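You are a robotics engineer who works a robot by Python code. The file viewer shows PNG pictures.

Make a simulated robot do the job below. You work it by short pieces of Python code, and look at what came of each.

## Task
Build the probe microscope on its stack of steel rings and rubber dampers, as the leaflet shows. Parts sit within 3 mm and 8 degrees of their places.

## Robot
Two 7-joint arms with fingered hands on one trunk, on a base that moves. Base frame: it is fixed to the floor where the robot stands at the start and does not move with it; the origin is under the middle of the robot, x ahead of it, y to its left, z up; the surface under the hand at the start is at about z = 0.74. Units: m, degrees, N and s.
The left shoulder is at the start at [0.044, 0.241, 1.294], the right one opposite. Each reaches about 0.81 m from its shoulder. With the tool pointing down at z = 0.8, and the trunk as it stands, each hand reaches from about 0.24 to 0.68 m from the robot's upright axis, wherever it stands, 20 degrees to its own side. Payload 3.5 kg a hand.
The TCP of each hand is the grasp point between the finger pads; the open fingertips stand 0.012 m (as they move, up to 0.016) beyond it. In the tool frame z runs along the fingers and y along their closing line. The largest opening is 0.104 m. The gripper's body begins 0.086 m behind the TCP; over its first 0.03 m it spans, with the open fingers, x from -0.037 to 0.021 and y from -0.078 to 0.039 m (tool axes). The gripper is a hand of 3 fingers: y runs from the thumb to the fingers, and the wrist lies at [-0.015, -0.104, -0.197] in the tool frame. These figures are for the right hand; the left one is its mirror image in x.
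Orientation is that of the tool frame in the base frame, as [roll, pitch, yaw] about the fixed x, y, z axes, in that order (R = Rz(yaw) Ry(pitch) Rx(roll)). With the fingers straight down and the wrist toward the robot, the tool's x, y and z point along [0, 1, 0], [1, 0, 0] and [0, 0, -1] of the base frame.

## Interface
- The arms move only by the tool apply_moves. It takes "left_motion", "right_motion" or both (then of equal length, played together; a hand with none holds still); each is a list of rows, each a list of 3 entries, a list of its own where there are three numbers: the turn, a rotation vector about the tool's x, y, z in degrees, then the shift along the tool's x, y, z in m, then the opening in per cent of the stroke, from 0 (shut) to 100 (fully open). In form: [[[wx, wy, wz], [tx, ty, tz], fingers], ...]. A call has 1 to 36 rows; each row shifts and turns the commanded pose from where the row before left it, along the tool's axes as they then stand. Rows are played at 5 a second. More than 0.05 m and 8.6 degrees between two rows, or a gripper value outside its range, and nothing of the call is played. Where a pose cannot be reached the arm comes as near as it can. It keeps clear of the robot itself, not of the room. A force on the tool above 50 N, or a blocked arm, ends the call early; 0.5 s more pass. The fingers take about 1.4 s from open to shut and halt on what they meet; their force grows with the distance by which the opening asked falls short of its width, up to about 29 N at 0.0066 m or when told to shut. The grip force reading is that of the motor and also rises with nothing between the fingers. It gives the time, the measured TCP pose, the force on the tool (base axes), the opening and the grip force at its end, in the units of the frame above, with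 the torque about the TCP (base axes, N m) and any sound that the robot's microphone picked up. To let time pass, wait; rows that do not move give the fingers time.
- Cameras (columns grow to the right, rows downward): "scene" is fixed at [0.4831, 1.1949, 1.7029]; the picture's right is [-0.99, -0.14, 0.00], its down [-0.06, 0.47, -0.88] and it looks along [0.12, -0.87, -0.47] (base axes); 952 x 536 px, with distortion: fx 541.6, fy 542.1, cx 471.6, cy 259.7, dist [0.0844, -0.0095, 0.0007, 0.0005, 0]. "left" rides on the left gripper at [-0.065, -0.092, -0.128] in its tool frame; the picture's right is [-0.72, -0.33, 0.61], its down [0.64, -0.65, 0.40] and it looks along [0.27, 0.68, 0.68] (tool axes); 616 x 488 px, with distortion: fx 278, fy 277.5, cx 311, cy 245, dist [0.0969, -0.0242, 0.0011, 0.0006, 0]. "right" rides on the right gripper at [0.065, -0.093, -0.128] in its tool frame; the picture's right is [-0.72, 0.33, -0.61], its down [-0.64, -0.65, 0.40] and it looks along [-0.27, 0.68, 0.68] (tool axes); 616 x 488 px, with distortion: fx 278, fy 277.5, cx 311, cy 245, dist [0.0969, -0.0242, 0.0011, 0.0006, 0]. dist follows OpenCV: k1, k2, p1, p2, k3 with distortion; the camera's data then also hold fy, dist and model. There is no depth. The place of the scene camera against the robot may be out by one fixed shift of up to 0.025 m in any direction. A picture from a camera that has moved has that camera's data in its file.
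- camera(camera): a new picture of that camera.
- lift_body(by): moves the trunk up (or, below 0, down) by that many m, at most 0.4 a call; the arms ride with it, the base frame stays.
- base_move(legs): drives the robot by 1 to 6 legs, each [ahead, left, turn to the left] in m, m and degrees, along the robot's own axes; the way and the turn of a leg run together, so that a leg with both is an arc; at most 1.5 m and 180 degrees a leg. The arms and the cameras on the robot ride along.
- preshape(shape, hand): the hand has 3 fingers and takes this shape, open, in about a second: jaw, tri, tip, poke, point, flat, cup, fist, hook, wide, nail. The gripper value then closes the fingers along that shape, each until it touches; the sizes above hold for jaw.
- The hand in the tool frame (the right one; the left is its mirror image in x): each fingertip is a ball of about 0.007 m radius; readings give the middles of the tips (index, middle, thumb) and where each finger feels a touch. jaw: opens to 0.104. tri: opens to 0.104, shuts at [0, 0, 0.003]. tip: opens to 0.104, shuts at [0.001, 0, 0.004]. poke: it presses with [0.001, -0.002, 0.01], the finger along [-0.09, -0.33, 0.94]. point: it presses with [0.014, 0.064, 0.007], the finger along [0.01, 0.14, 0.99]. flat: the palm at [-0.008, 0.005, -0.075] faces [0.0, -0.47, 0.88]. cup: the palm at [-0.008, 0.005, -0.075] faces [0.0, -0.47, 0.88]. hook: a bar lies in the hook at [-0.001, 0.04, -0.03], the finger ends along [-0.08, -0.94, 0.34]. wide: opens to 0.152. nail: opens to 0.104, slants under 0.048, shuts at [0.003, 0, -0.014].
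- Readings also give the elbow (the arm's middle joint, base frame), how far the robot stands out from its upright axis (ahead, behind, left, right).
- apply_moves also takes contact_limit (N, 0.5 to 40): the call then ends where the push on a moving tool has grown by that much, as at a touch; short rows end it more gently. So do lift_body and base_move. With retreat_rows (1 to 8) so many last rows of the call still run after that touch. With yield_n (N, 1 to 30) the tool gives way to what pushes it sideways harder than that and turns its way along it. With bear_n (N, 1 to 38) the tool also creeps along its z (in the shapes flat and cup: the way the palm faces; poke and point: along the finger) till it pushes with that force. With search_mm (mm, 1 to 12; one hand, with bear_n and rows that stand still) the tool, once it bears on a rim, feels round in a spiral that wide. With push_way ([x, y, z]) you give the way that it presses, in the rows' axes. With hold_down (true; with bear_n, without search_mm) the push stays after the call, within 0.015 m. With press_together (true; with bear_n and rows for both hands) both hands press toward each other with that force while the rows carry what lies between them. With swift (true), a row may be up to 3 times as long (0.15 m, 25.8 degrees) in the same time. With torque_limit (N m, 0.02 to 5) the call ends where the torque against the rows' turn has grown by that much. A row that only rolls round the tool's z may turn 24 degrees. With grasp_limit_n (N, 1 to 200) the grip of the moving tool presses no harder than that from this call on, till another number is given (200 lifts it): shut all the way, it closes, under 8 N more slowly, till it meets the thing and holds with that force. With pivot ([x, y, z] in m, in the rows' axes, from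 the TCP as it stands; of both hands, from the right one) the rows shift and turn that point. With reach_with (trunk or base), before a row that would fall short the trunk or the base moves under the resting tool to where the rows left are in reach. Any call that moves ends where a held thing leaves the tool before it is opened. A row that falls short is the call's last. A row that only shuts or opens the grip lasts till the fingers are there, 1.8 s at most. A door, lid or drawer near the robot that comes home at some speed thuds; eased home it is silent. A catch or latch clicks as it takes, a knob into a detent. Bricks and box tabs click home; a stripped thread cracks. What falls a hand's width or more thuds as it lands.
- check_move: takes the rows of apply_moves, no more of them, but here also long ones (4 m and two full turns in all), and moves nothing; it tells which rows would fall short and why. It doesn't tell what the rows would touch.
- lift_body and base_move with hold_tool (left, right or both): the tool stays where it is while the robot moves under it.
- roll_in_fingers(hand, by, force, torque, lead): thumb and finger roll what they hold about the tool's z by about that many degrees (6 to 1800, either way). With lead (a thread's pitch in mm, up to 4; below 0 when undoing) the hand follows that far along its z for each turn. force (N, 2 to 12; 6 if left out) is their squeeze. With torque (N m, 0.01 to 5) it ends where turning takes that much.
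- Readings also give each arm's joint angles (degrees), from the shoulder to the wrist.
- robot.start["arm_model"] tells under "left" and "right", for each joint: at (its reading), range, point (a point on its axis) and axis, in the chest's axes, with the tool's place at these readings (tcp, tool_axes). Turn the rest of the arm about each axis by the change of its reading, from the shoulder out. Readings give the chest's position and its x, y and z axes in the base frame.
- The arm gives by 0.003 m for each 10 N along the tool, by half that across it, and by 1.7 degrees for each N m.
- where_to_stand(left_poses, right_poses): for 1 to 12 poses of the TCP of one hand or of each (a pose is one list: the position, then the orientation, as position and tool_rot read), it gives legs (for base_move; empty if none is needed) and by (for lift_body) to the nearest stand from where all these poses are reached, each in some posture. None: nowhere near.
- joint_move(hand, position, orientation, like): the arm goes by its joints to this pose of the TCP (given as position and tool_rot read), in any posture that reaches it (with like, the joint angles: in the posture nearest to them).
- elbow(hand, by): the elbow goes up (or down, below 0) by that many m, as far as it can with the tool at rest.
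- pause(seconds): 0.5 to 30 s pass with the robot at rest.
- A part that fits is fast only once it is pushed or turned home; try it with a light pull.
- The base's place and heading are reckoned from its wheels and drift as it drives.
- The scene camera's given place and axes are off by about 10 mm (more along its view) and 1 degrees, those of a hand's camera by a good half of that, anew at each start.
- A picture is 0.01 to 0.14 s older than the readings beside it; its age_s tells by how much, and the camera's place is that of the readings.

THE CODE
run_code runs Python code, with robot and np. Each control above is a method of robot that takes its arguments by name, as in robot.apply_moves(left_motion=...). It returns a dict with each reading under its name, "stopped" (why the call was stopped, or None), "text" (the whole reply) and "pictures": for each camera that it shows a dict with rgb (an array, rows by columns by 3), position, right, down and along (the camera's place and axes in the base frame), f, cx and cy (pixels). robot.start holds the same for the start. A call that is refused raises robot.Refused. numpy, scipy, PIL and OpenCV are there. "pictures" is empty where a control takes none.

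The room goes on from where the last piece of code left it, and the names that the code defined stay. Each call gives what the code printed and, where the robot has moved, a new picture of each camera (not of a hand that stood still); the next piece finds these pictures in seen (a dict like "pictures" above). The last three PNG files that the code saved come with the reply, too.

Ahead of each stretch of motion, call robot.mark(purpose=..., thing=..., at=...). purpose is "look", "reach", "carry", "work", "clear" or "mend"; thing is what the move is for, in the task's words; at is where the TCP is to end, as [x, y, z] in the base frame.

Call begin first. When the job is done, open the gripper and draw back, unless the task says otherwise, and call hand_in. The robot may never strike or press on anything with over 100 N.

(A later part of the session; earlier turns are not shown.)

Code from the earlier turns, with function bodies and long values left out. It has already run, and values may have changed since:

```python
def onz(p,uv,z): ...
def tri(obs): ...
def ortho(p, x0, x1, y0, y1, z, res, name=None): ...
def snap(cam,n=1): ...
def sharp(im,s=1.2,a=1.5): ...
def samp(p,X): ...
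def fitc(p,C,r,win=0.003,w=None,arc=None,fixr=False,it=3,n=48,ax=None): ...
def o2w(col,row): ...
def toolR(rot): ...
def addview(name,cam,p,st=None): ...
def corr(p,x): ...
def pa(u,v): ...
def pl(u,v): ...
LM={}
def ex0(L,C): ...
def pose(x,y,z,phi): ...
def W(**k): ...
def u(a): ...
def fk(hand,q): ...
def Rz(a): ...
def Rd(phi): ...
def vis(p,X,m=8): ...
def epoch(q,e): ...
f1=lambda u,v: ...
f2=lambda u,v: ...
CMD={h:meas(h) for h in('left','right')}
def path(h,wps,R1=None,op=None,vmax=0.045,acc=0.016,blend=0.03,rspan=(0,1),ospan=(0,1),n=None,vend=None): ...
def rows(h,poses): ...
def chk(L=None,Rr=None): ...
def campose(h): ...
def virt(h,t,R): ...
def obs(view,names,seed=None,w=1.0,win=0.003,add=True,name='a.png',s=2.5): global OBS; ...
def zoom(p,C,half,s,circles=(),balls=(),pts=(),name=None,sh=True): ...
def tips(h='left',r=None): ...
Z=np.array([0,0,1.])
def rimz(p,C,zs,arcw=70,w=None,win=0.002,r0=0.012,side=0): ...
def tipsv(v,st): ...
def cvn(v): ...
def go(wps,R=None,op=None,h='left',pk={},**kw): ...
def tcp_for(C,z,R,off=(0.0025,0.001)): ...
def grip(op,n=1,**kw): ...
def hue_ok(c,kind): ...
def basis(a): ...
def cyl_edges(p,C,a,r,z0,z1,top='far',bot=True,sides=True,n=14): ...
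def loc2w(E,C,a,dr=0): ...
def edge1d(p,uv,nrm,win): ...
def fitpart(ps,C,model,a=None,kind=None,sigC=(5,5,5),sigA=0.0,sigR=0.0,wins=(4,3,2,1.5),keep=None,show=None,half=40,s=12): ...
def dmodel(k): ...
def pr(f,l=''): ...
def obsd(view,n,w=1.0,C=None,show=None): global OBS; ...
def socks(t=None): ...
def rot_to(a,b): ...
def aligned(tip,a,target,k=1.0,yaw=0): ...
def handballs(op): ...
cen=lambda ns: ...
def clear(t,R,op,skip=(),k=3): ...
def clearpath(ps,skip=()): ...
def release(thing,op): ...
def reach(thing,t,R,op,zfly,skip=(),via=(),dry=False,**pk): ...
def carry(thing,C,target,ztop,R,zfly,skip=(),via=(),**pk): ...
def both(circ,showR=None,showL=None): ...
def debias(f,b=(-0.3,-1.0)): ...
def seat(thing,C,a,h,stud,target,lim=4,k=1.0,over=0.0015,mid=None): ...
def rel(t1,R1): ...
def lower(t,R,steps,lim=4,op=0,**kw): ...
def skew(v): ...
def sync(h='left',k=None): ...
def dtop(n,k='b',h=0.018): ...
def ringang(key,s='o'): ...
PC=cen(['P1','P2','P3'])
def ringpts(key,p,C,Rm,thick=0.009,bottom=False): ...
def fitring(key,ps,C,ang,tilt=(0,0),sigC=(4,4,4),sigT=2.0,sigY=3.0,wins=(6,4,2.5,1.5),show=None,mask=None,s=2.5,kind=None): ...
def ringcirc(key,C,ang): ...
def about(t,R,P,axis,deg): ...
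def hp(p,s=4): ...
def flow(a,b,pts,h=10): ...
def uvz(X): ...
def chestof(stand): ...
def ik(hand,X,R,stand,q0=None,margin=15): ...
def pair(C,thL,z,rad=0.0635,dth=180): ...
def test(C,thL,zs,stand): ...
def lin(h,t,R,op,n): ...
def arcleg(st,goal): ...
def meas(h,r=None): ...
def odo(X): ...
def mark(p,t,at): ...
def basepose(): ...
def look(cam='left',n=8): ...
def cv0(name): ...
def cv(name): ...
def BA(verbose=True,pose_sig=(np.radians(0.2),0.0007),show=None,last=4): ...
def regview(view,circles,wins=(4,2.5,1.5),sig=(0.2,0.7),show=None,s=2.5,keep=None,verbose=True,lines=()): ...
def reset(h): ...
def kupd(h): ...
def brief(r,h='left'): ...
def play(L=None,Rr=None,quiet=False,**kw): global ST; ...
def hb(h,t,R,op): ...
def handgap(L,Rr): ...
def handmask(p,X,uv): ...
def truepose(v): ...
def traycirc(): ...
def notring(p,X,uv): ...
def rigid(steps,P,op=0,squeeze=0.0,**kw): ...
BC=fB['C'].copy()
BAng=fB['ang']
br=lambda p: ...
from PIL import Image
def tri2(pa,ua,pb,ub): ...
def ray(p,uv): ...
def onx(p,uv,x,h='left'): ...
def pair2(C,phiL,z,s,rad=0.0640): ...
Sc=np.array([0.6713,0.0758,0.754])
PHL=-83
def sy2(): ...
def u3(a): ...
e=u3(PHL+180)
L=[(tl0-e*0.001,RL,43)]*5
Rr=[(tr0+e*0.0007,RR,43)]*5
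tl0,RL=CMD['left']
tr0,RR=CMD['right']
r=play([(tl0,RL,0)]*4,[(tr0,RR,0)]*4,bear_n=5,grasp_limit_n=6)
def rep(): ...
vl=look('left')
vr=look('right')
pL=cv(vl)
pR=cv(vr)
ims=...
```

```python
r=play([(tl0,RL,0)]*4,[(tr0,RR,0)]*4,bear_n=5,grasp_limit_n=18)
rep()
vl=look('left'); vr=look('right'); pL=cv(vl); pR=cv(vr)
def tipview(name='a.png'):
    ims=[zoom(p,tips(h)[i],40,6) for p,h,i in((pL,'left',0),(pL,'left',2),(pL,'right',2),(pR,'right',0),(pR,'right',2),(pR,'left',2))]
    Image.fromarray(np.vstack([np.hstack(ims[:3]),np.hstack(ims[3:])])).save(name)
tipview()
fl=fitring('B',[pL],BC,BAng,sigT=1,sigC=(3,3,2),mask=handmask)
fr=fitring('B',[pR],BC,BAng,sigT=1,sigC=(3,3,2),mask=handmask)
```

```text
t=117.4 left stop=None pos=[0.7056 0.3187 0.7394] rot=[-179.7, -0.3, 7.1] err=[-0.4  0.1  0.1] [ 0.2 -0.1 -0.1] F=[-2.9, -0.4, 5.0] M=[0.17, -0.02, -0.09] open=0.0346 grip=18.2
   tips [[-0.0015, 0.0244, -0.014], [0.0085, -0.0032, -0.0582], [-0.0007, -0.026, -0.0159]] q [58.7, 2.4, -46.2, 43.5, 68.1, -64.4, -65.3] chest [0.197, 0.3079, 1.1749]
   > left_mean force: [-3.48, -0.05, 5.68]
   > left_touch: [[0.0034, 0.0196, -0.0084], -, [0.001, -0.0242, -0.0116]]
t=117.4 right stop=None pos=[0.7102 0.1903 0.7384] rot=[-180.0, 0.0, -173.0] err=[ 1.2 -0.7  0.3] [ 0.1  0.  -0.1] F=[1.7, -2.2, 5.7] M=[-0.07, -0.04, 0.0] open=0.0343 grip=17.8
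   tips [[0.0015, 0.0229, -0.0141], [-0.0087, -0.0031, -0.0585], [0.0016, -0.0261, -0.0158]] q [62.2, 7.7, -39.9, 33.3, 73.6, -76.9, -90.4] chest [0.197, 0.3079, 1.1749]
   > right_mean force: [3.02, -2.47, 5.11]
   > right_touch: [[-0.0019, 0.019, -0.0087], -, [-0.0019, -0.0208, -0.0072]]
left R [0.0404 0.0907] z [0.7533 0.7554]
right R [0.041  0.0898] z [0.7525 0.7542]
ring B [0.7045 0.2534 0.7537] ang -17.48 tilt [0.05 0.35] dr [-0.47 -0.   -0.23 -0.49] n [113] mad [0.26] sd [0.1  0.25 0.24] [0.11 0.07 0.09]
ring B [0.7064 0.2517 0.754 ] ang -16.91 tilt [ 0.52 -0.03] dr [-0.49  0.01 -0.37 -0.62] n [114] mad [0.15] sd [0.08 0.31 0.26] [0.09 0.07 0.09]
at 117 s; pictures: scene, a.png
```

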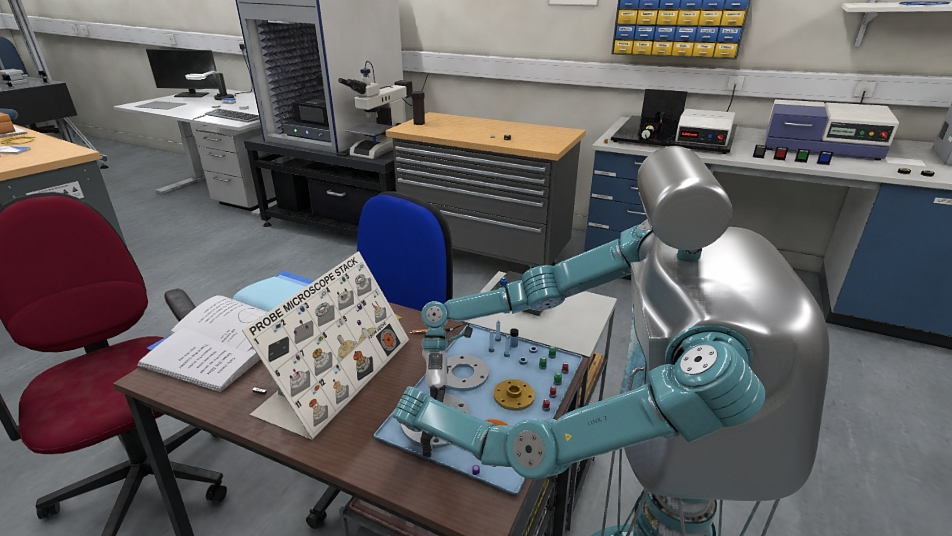

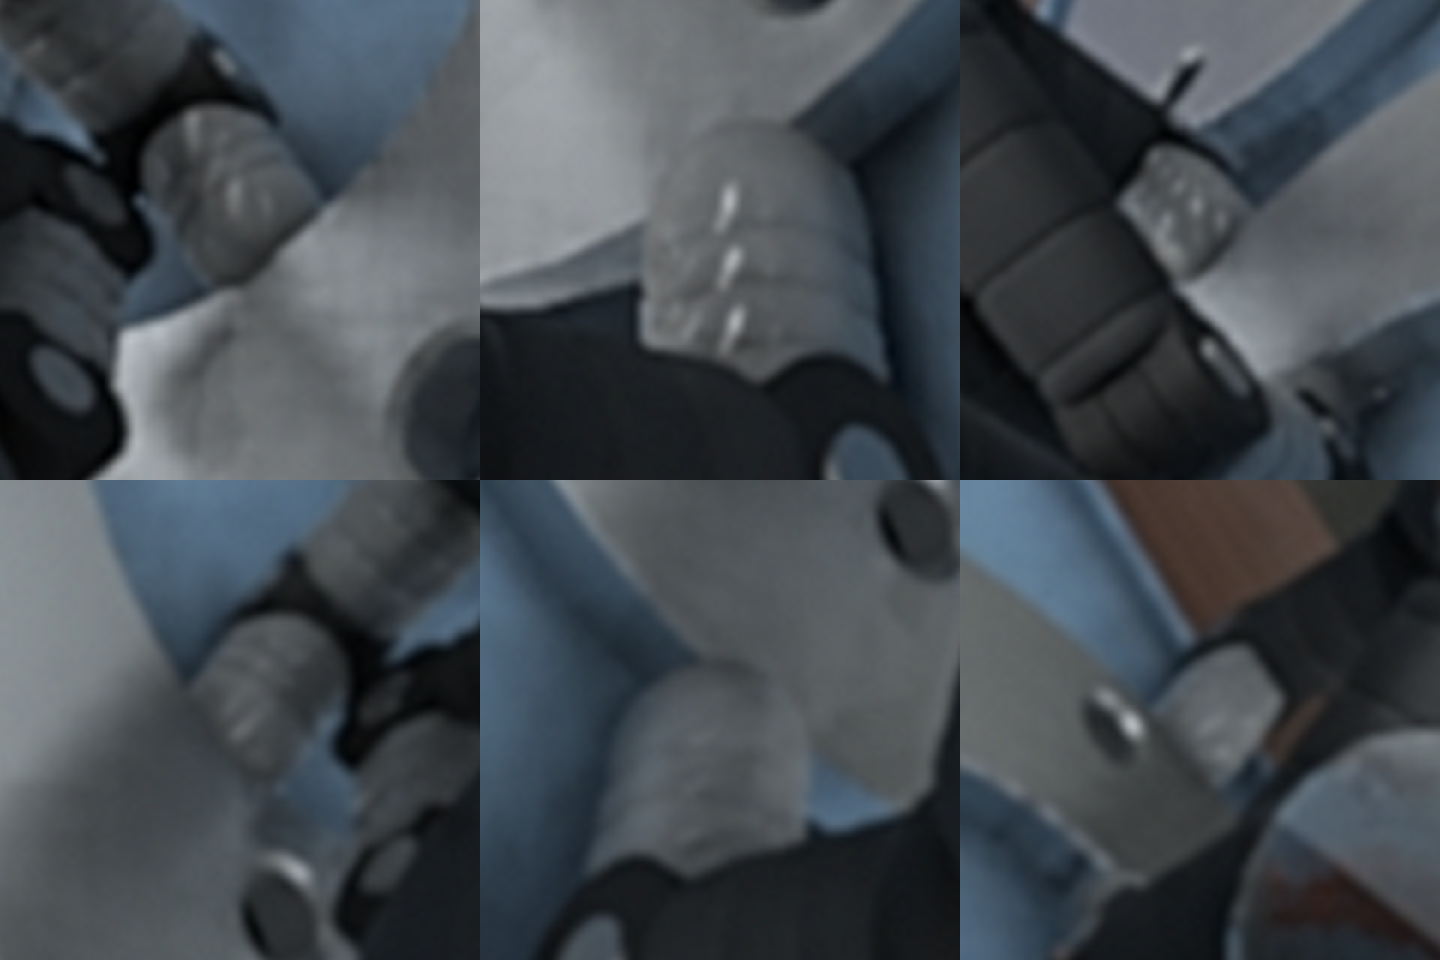

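```python
mark('carry','big steel ring',CMD['left'][0]+0.09*Z)
tl0,RL=CMD['left']; tr0,RR=CMD['right']
ds=[0.0015,0.0035,0.0055,0.0075,0.009,0.009,0.009]
r=play([(tl0+Z*d,RL,0) for d in ds],[(tr0+Z*d,RR,0) for d in ds])
rep()
vl=look('left'); vr=look('right'); pL=cv(vl); pR=cv(vr)
tipview()
f=fitring('B',[pL,pR],BC+0.004*Z,BAng,sigT=2,sigC=(3,3,4),mask=handmask,show='b.png')
```

```text
t=118.9 left stop=None pos=[0.7063 0.3182 0.7436] rot=[-179.8, -0.2, 7.1] err=[ 0.6 -0.5 -4.8] [ 0.1  0.  -0.1] F=[-1.9, 0.4, -6.3] M=[-0.02, 0.02, -0.18] open=0.0342 grip=17.9
   tips [[-0.0009, 0.024, -0.0128], [0.0085, -0.0032, -0.0582], [-0.0001, -0.0261, -0.0144]] q [58.7, 3.0, -46.1, 44.9, 68.0, -65.1, -64.5] chest [0.1981, 0.3079, 1.1729]
   > left_mean force: [-1.66, -0.29, -5.45]
   > left_touch: [[0.0029, 0.02, -0.0082], -, [0.0011, -0.0204, -0.0113]]
t=118.9 right stop=None pos=[0.7075 0.1916 0.7415] rot=[-179.9, -0.3, -173.1] err=[-2.6  1.3 -5.9] [-0.1  0.3 -0.2] F=[1.5, -1.0, -5.4] M=[0.01, 0.0, -0.01] open=0.0319 grip=18.1
   tips [[0.0015, 0.0229, -0.0141], [-0.0087, -0.0031, -0.0585], [0.0018, -0.0259, -0.0145]] q [61.5, 8.6, -39.9, 36.1, 73.4, -77.7, -88.5] chest [0.1981, 0.3079, 1.1729]
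   > right_mean force: [1.43, -0.1, -6.45]
   > right_touch: [[-0.0021, 0.0186, -0.0088], -, [-0.0025, -0.0205, -0.0069]]
left R [0.0404 0.0903] z [0.7563 0.7581]
right R [0.0398 0.0881] z [0.7556 0.7561]
ring B [0.7064 0.2547 0.7566] ang -18.94 tilt [-1.03 -0.16] dr [-0.31 -0.29 -0.5  -0.49] n [105, 111] mad [0.26, 0.47] sd [0.05 0.04 0.07] [0.09 0.04 0.06]
at 119 s; pictures: scene, right, left, a.png, b.png
```

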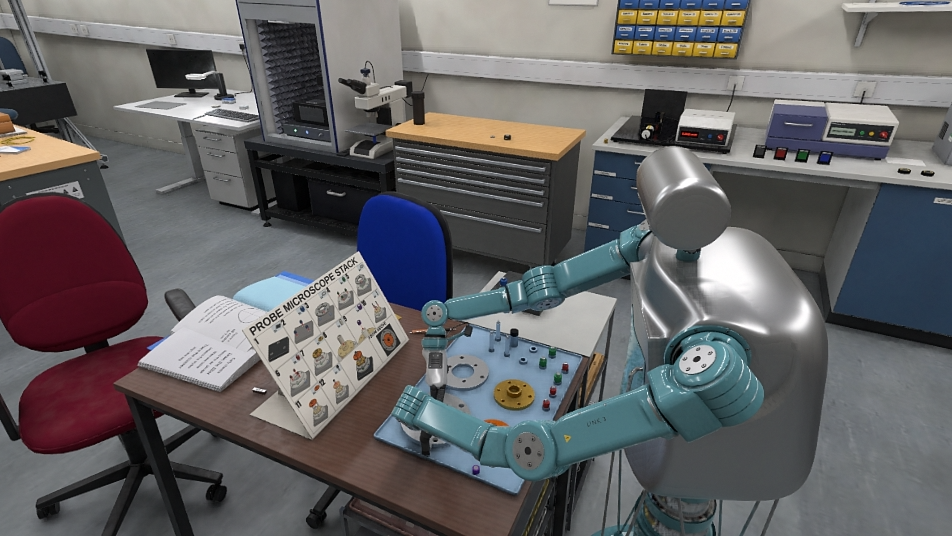

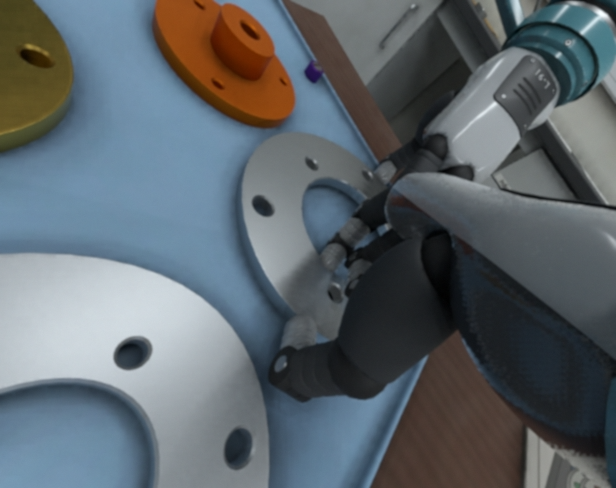

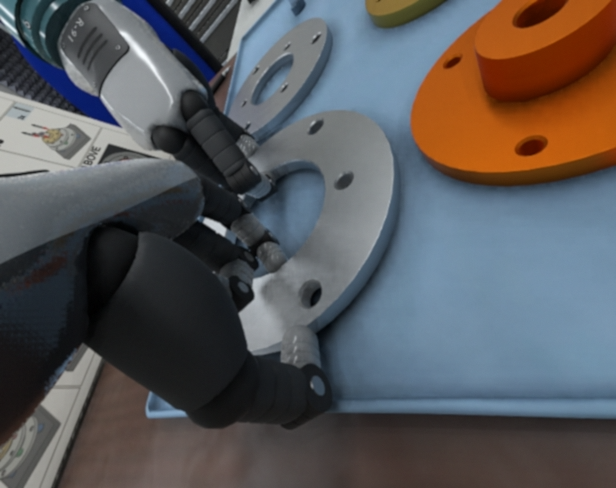

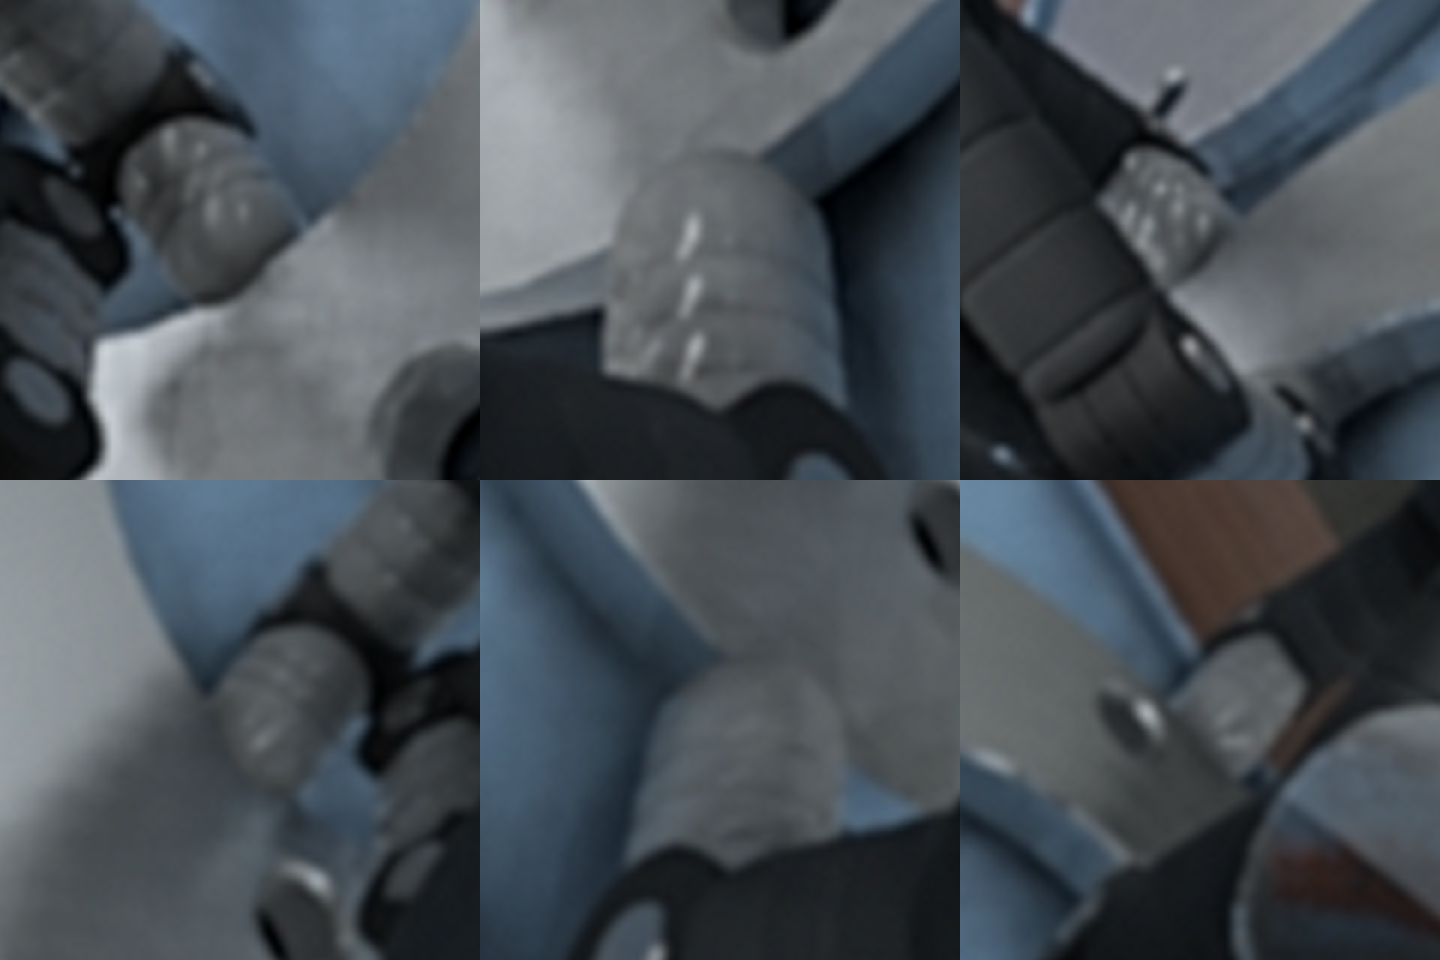

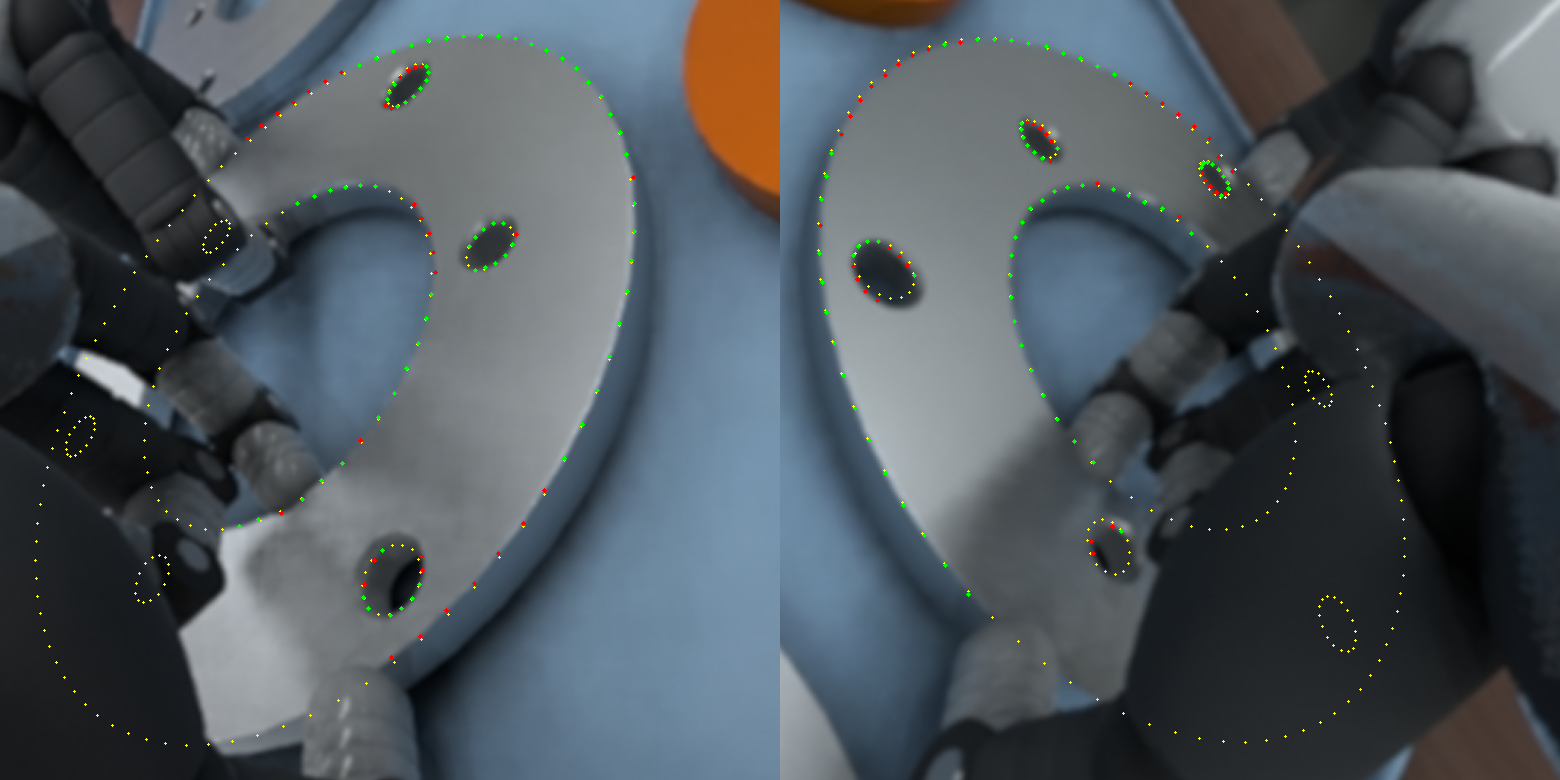

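```python
pL0,pR0=pL,pR; toolL0=meas('left'); toolR0=meas('right')
def inhand(f=None,C=None,ang=None,tilt=(0,0),show=None):
    out={}
    for h,p in(('left',pL),('right',pR)):
        g=fitring(KEY,[p],C,ang,tilt,sigT=3,sigC=(3,3,3),mask=handmask); t,R=meas(h)
        out[h]=(R.T@(g['C']-t),R.T@g['a'],g); print('   ',h,'ring in tool',(out[h][0]*1e3).round(2),'axis',np.degrees(out[h][1][:2]).round(2))
    return out
KEY='B'
IH0=inhand(C=f['C'],ang=f['ang'],tilt=f['tilt'])
tl0,RL=CMD['left']; tr0,RR=CMD['right']
ds=[0.001,0.003,0.006,0.009,0.012,0.014,0.015,0.015,0.015]
r=play([(tl0+Z*d,RL,0) for d in ds],[(tr0+Z*d,RR,0) for d in ds])
vl=look('left'); vr=look('right'); pL=cv(vl); pR=cv(vr)
IH1=inhand(C=f['C']+0.015*Z,ang=f['ang'],tilt=f['tilt'])
tipview()
```

```text
ring B [0.7064 0.2542 0.7575] ang -18.33 tilt [-2.1  -0.26] dr [0.   0.63 0.19 0.39] n [96] mad [0.14] sd [0.08 0.25 0.24] [0.11 0.07 0.09]
    left ring in tool [ -7.6   63.54 -14.12] axis [-1.92 -0.2 ]
ring B [0.7068 0.2558 0.756 ] ang -17.86 tilt [-1.12 -0.81] dr [-0.2  -0.03 -0.34 -0.78] n [110] mad [0.19] sd [0.09 0.46 0.37] [0.11 0.1  0.09]
    right ring in tool [ -6.77  63.84 -14.62] axis [ 1.51 -0.77]
t=120.9 left stop=None pos=[0.7065 0.3183 0.7586] rot=[180.0, -0.3, 7.1] err=[ 0.2  0.1 -0. ] [-0.1 -0.1 -0.1] F=[-1.3, -1.0, -5.8] M=[-0.1, -0.01, -0.16] open=0.0338 grip=17.9
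   tips [[-0.0026, 0.0233, -0.0131], [0.0085, -0.0032, -0.0582], [-0.0001, -0.0261, -0.0144]] q [58.8, 4.2, -46.1, 49.0, 67.6, -66.9, -61.5] chest [0.1981, 0.3079, 1.1729]
   > left_mean force: [-1.04, -0.37, -5.23]
   > left_touch: [[0.0027, 0.0184, -0.0075], -, [0.0012, -0.0211, -0.0111]]
t=120.9 right stop=None pos=[0.7092 0.1905 0.7575] rot=[-179.9, -0.3, -173.0] err=[ 1.7 -1.1  1. ] [-0.1  0.3 -0. ] F=[2.6, 0.3, -7.2] M=[-0.07, 0.01, -0.04] open=0.0302 grip=18.1
   tips [[0.0016, 0.0226, -0.0128], [-0.0087, -0.0031, -0.0585], [0.0016, -0.0243, -0.0144]] q [61.2, 10.1, -39.7, 41.0, 73.2, -79.5, -85.2] chest [0.1981, 0.3079, 1.1729]
   > right_mean force: [1.44, -0.18, -6.67]
   > right_touch: [[-0.0018, 0.0195, -0.0072], -, [-0.0022, -0.0213, -0.0063]]
ring B [0.7057 0.2542 0.7725] ang -18.38 tilt [-8.46 -0.92] dr [-0.15  0.85  0.63  0.44] n [103] mad [0.17] sd [0.08 0.22 0.24] [0.13 0.08 0.08]
    left ring in tool [ -8.5   63.53 -13.97] axis [-8.12 -0.11]
ring B [0.7069 0.2537 0.7725] ang -17.86 tilt [-8.  -0.7] dr [ 0.12  0.91 -0.47 -0.56] n [110] mad [0.17] sd [0.08 0.37 0.32] [0.13 0.09 0.09]
    right ring in tool [ -5.21  63.01 -15.14] axis [8.24 0.16]
at 121 s; pictures: scene, right, left, a.png
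```

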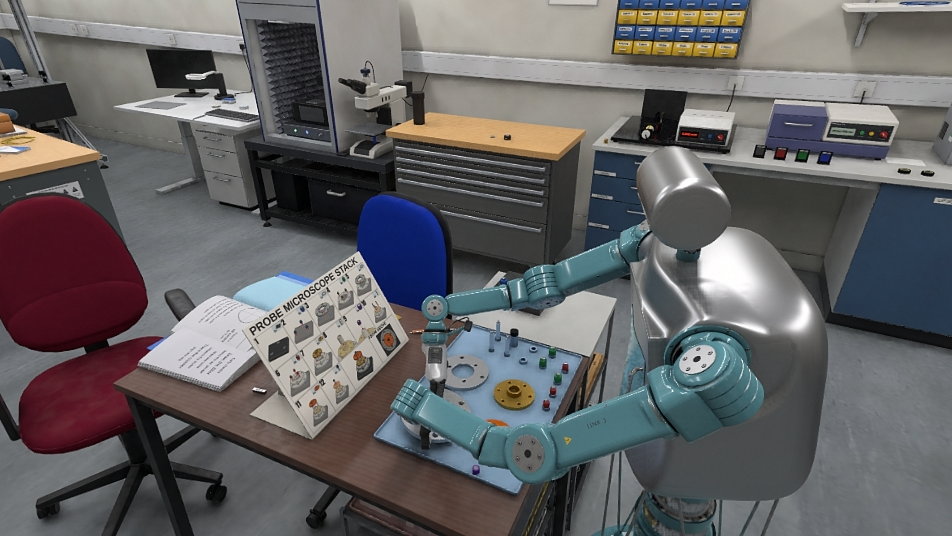

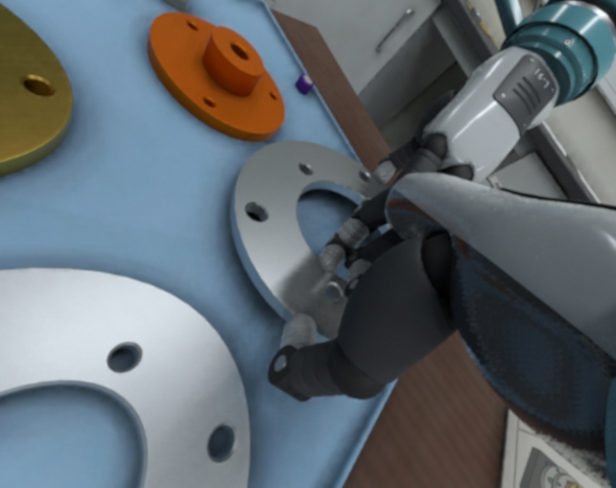

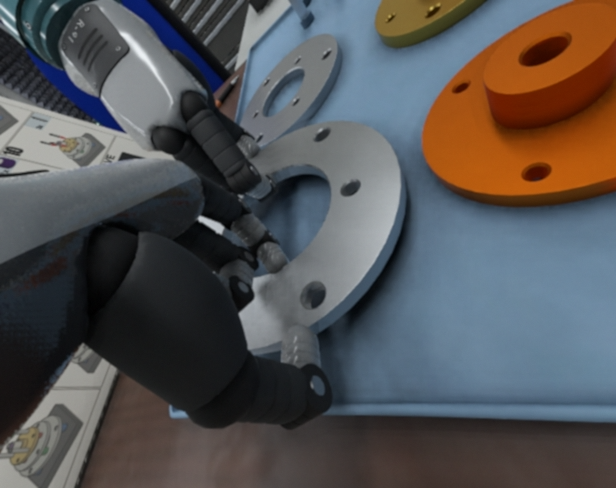

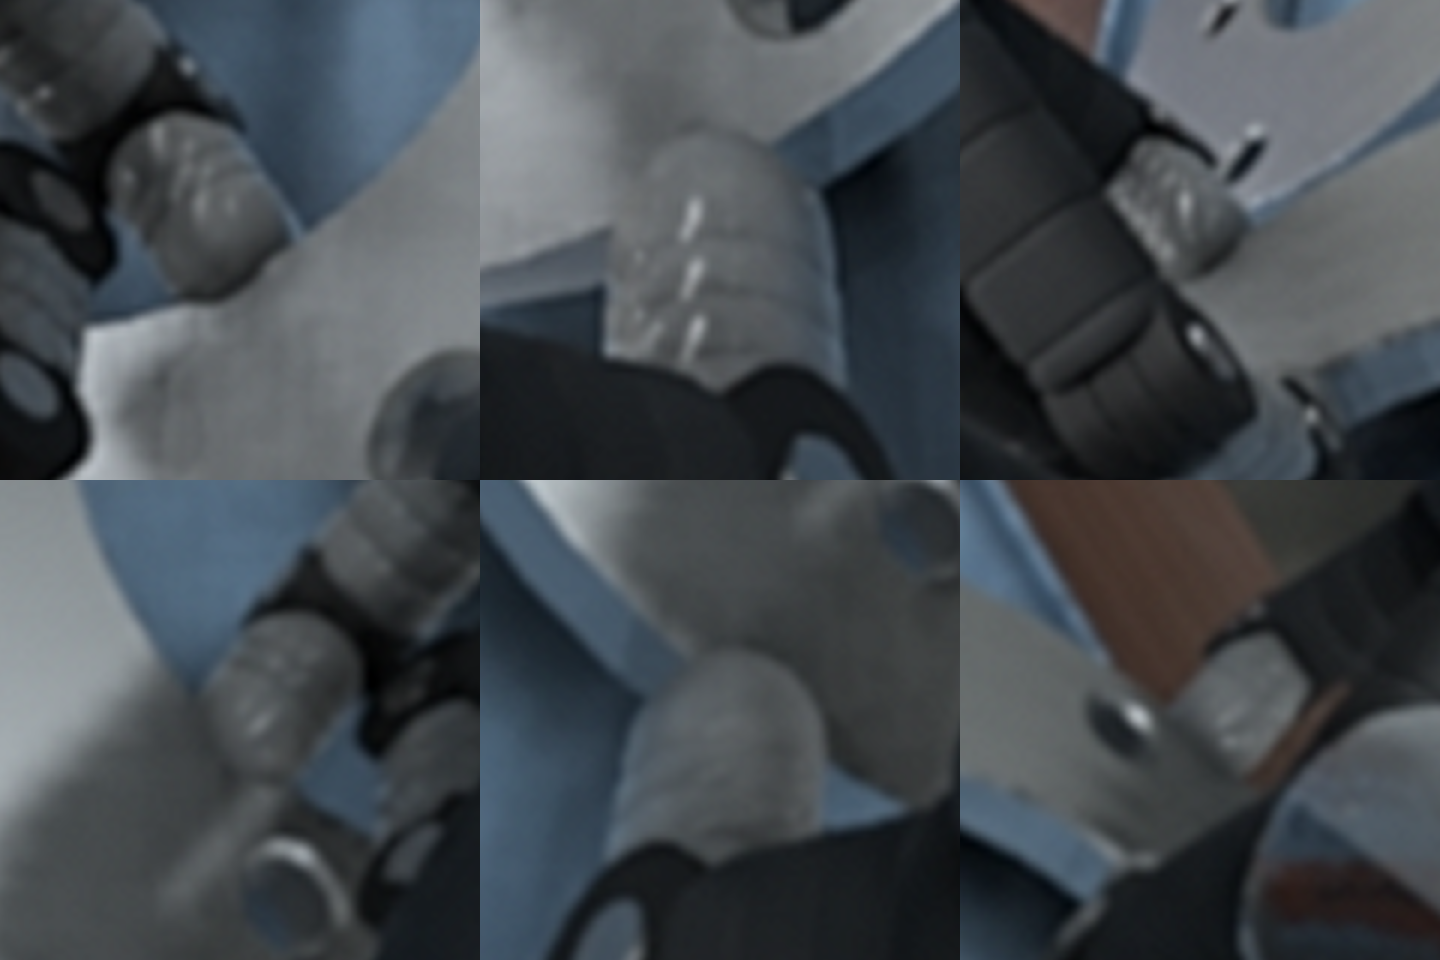

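```python
def state(C,ang,tilt,tv=False):
    global vl,vr,pL,pR
    vl=look('left',3); vr=look('right',3); pL=cv(vl); pR=cv(vr)
    o=inhand(C=C,ang=ang,tilt=tilt)
    if tv: tipview()
    g=[o[h][2] for h in('left','right')]
    return dict(C=(g[0]['C']+g[1]['C'])/2,ang=(g[0]['ang']+g[1]['ang'])/2,tilt=(g[0]['tilt']+g[1]['tilt'])/2,ih=o)
g=IH1['left'][2]
S1=state(g['C'],g['ang'],g['tilt'])
ST=robot.pause(seconds=1.5); brief(ST,'left'); brief(ST,'right')
S2=state(S1['C'],S1['ang'],S1['tilt'],True)
```

```text
ring B [0.7057 0.2543 0.7727] ang -18.35 tilt [-8.53 -0.94] dr [-0.18  0.86  0.64  0.44] n [103] mad [0.18] sd [0.08 0.22 0.24] [0.13 0.08 0.08]
    left ring in tool [ -8.51  63.4  -14.13] axis [-8.19 -0.1 ]
ring B [0.7069 0.2537 0.7725] ang -17.94 tilt [-7.94 -0.74] dr [ 0.01  0.84 -0.48 -0.53] n [110] mad [0.18] sd [0.08 0.38 0.32] [0.13 0.09 0.09]
    right ring in tool [ -5.13  62.95 -15.1 ] axis [8.19 0.11]
t=122.4 left stop=None pos=[0.7063 0.3184 0.7584] rot=[-179.9, -0.3, 7.0] err=[-0.1  0.2 -0.2] [-0.  -0.1 -0.2] F=[-2.0, 0.8, -5.6] M=[-0.03, -0.03, -0.21] open=0.0331 grip=18.3
   tips [[-0.0026, 0.0233, -0.0131], [0.0085, -0.0032, -0.0582], [-0.0011, -0.0257, -0.014]] q [58.8, 4.2, -46.1, 49.0, 67.6, -66.9, -61.6] chest [0.1981, 0.3079, 1.1729]
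   > left_mean force: [-1.74, -0.08, -5.32]
   > left_touch: [[0.0022, 0.0191, -0.0075], -, [0.0, -0.0209, -0.0109]]
t=122.4 right stop=None pos=[0.7092 0.1905 0.7574] rot=[-179.9, -0.3, -173.1] err=[ 0.9 -0.6  0.3] [-0.1  0.2 -0.1] F=[1.9, -0.1, -7.1] M=[-0.05, 0.03, -0.05] open=0.0305 grip=17.6
   tips [[0.0016, 0.0226, -0.0128], [-0.0087, -0.0031, -0.0585], [0.0005, -0.0253, -0.0141]] q [61.2, 10.1, -39.7, 40.9, 73.2, -79.5, -85.2] chest [0.1981, 0.3079, 1.1729]
   > right_mean force: [1.92, -0.07, -6.79]
   > right_touch: [[-0.0022, 0.0197, -0.007], -, [-0.0029, -0.0207, -0.0054]]
ring B [0.7057 0.2542 0.7719] ang -17.78 tilt [-10.9   -0.98] dr [-0.1   0.86  0.64  0.41] n [103] mad [0.14] sd [0.09 0.23 0.25] [0.13 0.08 0.09]
    left ring in tool [ -8.21  63.62 -13.66] axis [-10.45  -0.43]
ring B [0.7066 0.254  0.7711] ang -17.43 tilt [-9.96 -1.07] dr [-0.42  0.33 -0.48 -0.59] n [109] mad [0.21] sd [0.08 0.35 0.31] [0.13 0.09 0.08]
    right ring in tool [ -4.76  63.29 -13.83] axis [10.16  0.01]
at 122 s; pictures: scene, a.png
```

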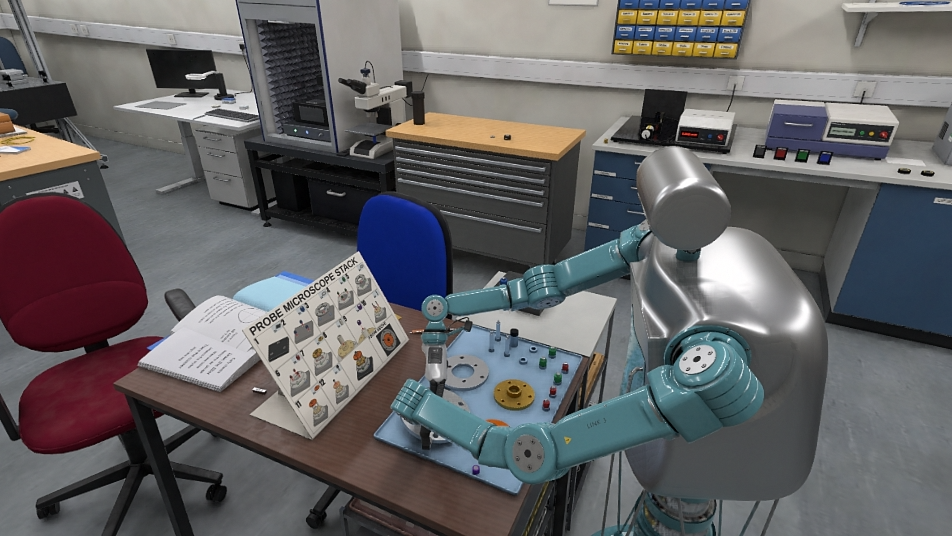

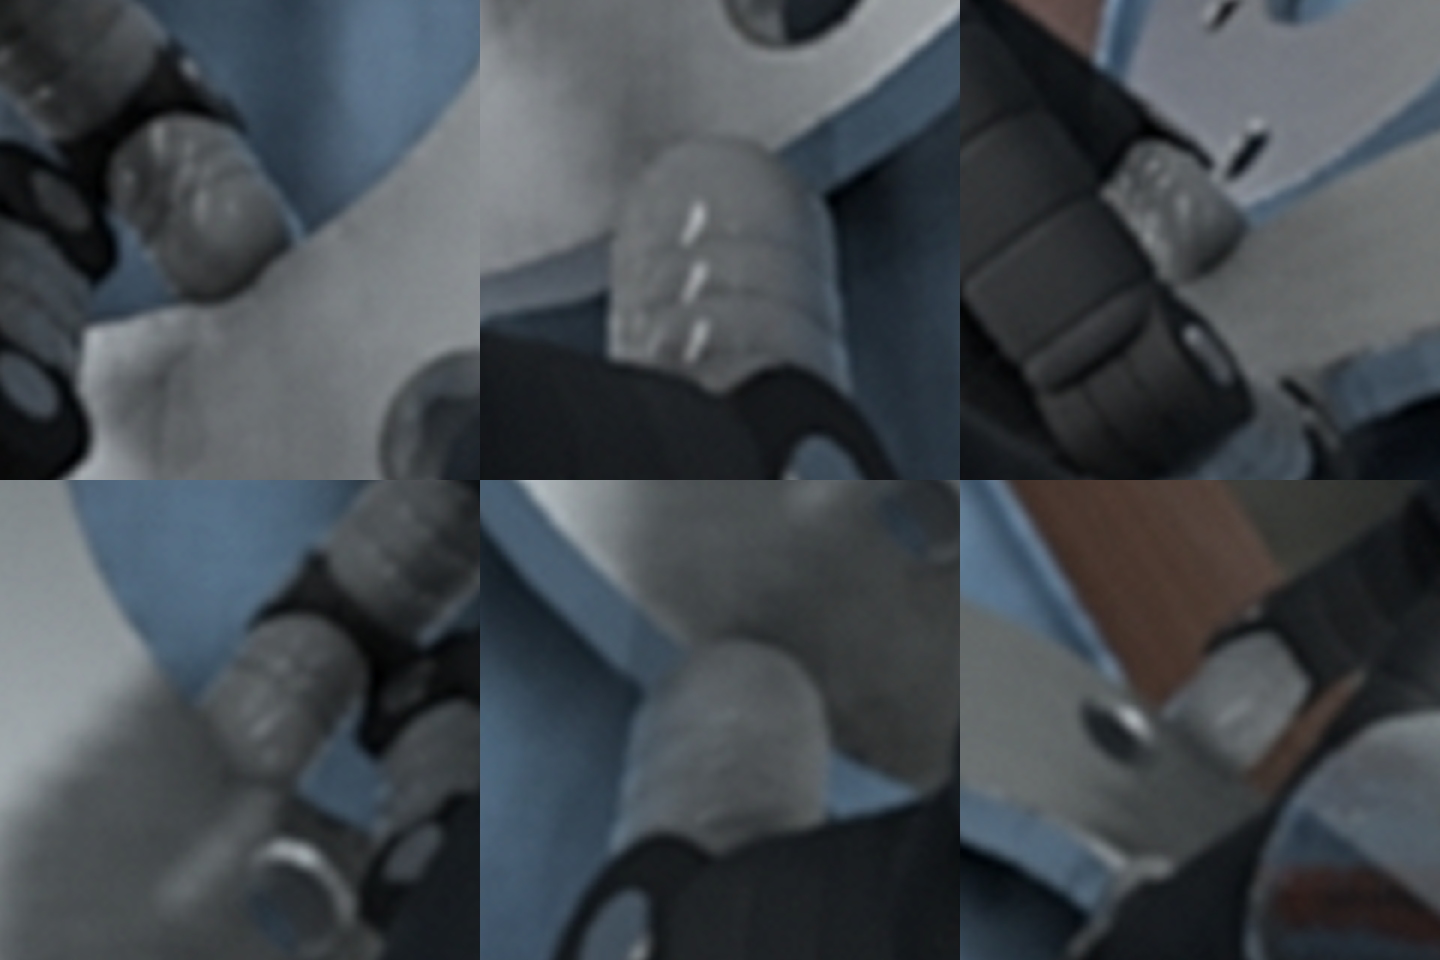

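```python
def pair3(C,phL,phR,z,sL,sR,rad=0.0632):
    RL,RR=Rd(phL),Rd(phR)
    return (np.r_[C[:2]-rad*u(phL)+sL*u(phL+90),z]-RL@[-0.0005,-0.0008,0],RL),(np.r_[C[:2]-rad*u(phR)+sR*u(phR+90),z]-RR@[0.0005,-0.0008,0],RR)
Cn=S2['C'].copy(); print(Cn)
bp=basepose()
for dx,dy in((0,0),(-0.004,0),(-0.004,-0.003),(-0.007,-0.003),(0,-0.003),(-0.006,0.002)):
  for ph in(-83,-80,-77,-74):
    C=Cn+[dx,dy,0]
    (tl,RL),(tr,RR)=pair3(C,ph,ph+180,0.7385,0.010,0.0145)
    q,er,_=ik('right',tr,RR,(*bp,-0.12)); (tl2,RL2),(tr2,RR2)=pair3(PC,ph-1,ph+179,0.777,0.010,0.0145); q2,er2,_=ik('right',tr2,RR2,(-0.045,-0.305,0,-0.12))
    print((dx,dy),ph,'IPv',uvz(tl+RL@[0,-0.056,-0.023])[0,1].round(4),'Rdist',np.linalg.norm((tr+RR@[0,-0.056,0])[:2]-Sc[:2]).round(4),'orange gap',(np.linalg.norm(C[:2]-LM['Oc'][:2])-0.1355).round(4),'q4',q[3].round(),er.round(1),q2[3].round(),er2.round(1))
t,R=meas('left'); print('now',uvz(t+R@[0,-0.056,-0.023]))
```

```text
[0.7061 0.2541 0.7715]
(0, 0) -83 IPv 0.56 Rdist 0.0688 orange gap 0.0098 q4 39.0 0.0 39.0 0.0
(0, 0) -80 IPv 0.558 Rdist 0.0724 orange gap 0.0098 q4 32.0 0.0 31.0 0.0
(0, 0) -77 IPv 0.555 Rdist 0.0766 orange gap 0.0098 q4 20.0 0.0 17.0 0.0
(0, 0) -74 IPv 0.553 Rdist 0.0812 orange gap 0.0098 q4 11.0 4.1 11.0 5.0
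(-0.004, 0) -83 IPv 0.559 Rdist 0.0669 orange gap 0.006 q4 42.0 0.0 39.0 0.0
(-0.004, 0) -80 IPv 0.557 Rdist 0.0702 orange gap 0.006 q4 36.0 0.0 31.0 0.0
(-0.004, 0) -77 IPv 0.554 Rdist 0.0741 orange gap 0.006 q4 27.0 0.0 17.0 0.0
(-0.004, 0) -74 IPv 0.551 Rdist 0.0786 orange gap 0.006 q4 12.0 1.7 11.0 5.0
(-0.004, -0.003) -83 IPv 0.556 Rdist 0.0642 orange gap 0.0068 q4 42.0 0.0 39.0 0.0
(-0.004, -0.003) -80 IPv 0.554 Rdist 0.0677 orange gap 0.0068 q4 36.0 0.0 31.0 0.0
(-0.004, -0.003) -77 IPv 0.551 Rdist 0.0717 orange gap 0.0068 q4 27.0 0.0 17.0 0.0
(-0.004, -0.003) -74 IPv 0.549 Rdist 0.0763 orange gap 0.0068 q4 12.0 1.6 11.0 5.0
(-0.007, -0.003) -83 IPv 0.555 Rdist 0.0628 orange gap 0.0039 q4 44.0 0.0 39.0 0.0
(-0.007, -0.003) -80 IPv 0.553 Rdist 0.066 orange gap 0.0039 q4 38.0 0.0 31.0 0.0
(-0.007, -0.003) -77 IPv 0.55 Rdist 0.0699 orange gap 0.0039 q4 31.0 0.0 17.0 0.0
(-0.007, -0.003) -74 IPv 0.548 Rdist 0.0744 orange gap 0.0039 q4 16.0 0.0 11.0 5.0
(0, -0.003) -83 IPv 0.557 Rdist 0.0663 orange gap 0.0106 q4 40.0 0.0 39.0 0.0
(0, -0.003) -80 IPv 0.555 Rdist 0.07 orange gap 0.0106 q4 32.0 0.0 31.0 0.0
(0, -0.003) -77 IPv 0.552 Rdist 0.0742 orange gap 0.0106 q4 21.0 0.0 17.0 0.0
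(0, -0.003) -74 IPv 0.55 Rdist 0.079 orange gap 0.0106 q4 11.0 4.0 11.0 5.0
(-0.006, 0.002) -83 IPv 0.56 Rdist 0.0678 orange gap 0.0035 q4 44.0 0.0 39.0 0.0
(-0.006, 0.002) -80 IPv 0.558 Rdist 0.0709 orange gap 0.0035 q4 37.0 0.0 31.0 0.0
(-0.006, 0.002) -77 IPv 0.555 Rdist 0.0746 orange gap 0.0035 q4 29.0 0.0 17.0 0.0
(-0.006, 0.002) -74 IPv 0.553 Rdist 0.0789 orange gap 0.0035 q4 12.0 0.5 11.0 5.0
now [[0.562 0.56  0.781]]
at 122 s; pictures: none, as the robot has not moved
```

```python
for h in('left','right'):
    pass
mark('mend','big steel ring',CMD['left'][0]-0.013*Z)
tl0,RL=CMD['left']; tr0,RR=CMD['right']
ds=[0.001,0.003,0.006,0.009,0.0115,0.013,0.013,0.013]
sh=np.array([-0.002,0,0])
r=play([(tl0-Z*d+sh*min(1,d/0.003),RL,0) for d in ds],[(tr0-Z*d+sh*min(1,d/0.003),RR,0) for d in ds])
S3=state(S2['C']-0.013*Z+sh,S2['ang'],(-3,0)); A3=(snap('left',12),snap('right',12))
ST=robot.pause(seconds=4); brief(ST,'left'); brief(ST,'right')
S4=state(S3['C'],S3['ang'],S3['tilt'],True); A4=(snap('left',12),snap('right',12))
```

```text
t=124.1 left stop=None pos=[0.7045 0.3181 0.7468] rot=[-179.9, -0.2, 7.0] err=[ 0.1 -0.1  1.2] [-0.   0.  -0.2] F=[-1.0, 0.4, -5.6] M=[0.02, 0.02, -0.17] open=0.0332 grip=17.9
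   tips [[-0.0026, 0.0233, -0.0131], [0.0085, -0.0032, -0.0582], [-0.0026, -0.0257, -0.0135]] q [58.2, 3.5, -46.1, 46.8, 67.6, -65.7, -63.4] chest [0.1981, 0.308, 1.173]
   > left_mean force: [-1.34, -0.74, -6.03]
   > left_touch: [[0.0018, 0.0187, -0.0083], -, [-0.0004, -0.0211, -0.011]]
t=124.1 right stop=None pos=[0.7079 0.1918 0.7447] rot=[180.0, -0.3, -173.1] err=[1.6 0.7 0.6] [ 0.   0.2 -0.1] F=[1.2, 0.1, -4.9] M=[0.05, 0.09, -0.03] open=0.0305 grip=18.1
   tips [[0.0016, 0.0226, -0.0128], [-0.0087, -0.0031, -0.0585], [0.0013, -0.0263, -0.0146]] q [60.9, 9.1, -39.6, 38.1, 73.2, -78.2, -87.4] chest [0.1981, 0.308, 1.173]
   > right_mean force: [1.88, 0.81, -5.32]
   > right_touch: [[-0.0011, 0.0192, -0.0075], -, [-0.0031, -0.0206, -0.0056]]
ring B [0.7054 0.2539 0.7581] ang -18.1 tilt [-2.82 -0.44] dr [ 0.08  0.65  0.71 -0.28] n [109] mad [0.18] sd [0.09 0.25 0.25] [0.11 0.07 0.11]
    left ring in tool [ -6.81  63.87 -11.45] axis [-2.65 -0.  ]
ring B [0.7071 0.2544 0.758 ] ang -17.1 tilt [-2.08 -0.61] dr [-0.41  0.18 -0.33 -0.68] n [107] mad [0.18] sd [0.08 0.41 0.37] [0.13 0.11 0.09]
    right ring in tool [ -6.47  62.21 -13.31] axis [ 2.44 -0.36]
t=128.1 left stop=None pos=[0.7044 0.3181 0.7468] rot=[-179.9, -0.2, 7.0] err=[-0.  -0.1  0.8] [-0.   0.  -0.1] F=[-2.0, -1.2, -6.0] M=[-0.02, 0.04, -0.21] open=0.033 grip=17.9
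   tips [[-0.0026, 0.0233, -0.0131], [0.0085, -0.0032, -0.0582], [-0.0026, -0.0257, -0.0135]] q [58.1, 3.6, -46.0, 46.9, 67.6, -65.6, -63.4] chest [0.1981, 0.3079, 1.173]
   > left_mean force: [-1.86, -0.39, -5.71]
   > left_touch: [[0.0023, 0.0197, -0.0077], -, [0.0001, -0.0203, -0.0112]]
t=128.1 right stop=None pos=[0.7079 0.1918 0.7446] rot=[180.0, -0.3, -173.1] err=[1.1 0.5 0.3] [ 0.   0.2 -0.1] F=[1.2, 1.0, -5.2] M=[0.04, 0.08, -0.02] open=0.0305 grip=17.6
   tips [[0.0016, 0.0226, -0.0128], [-0.0087, -0.0031, -0.0585], [0.0013, -0.0263, -0.0146]] q [60.9, 9.1, -39.6, 38.1, 73.1, -78.2, -87.4] chest [0.1981, 0.3079, 1.173]
   > right_mean force: [1.52, 0.54, -5.25]
   > right_touch: [[-0.0004, 0.0183, -0.0069], -, [-0.0032, -0.0215, -0.006]]
ring B [0.7052 0.2554 0.7597] ang -17.3 tilt [-3.09 -0.81] dr [-0.12  0.87  0.61  0.42] n [101] mad [0.15] sd [0.08 0.23 0.22] [0.11 0.07 0.09]
    left ring in tool [ -6.72  62.33 -13.05] axis [-2.96  0.34]
ring B [0.7071 0.2544 0.7581] ang -17.01 tilt [-2.14 -0.62] dr [-0.35  0.18 -0.35 -0.76] n [109] mad [0.18] sd [0.09 0.38 0.34] [0.12 0.1  0.09]
    right ring in tool [ -6.48  62.21 -13.55] axis [ 2.5  -0.36]
at 128 s; pictures: scene, right, left, a.png
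```

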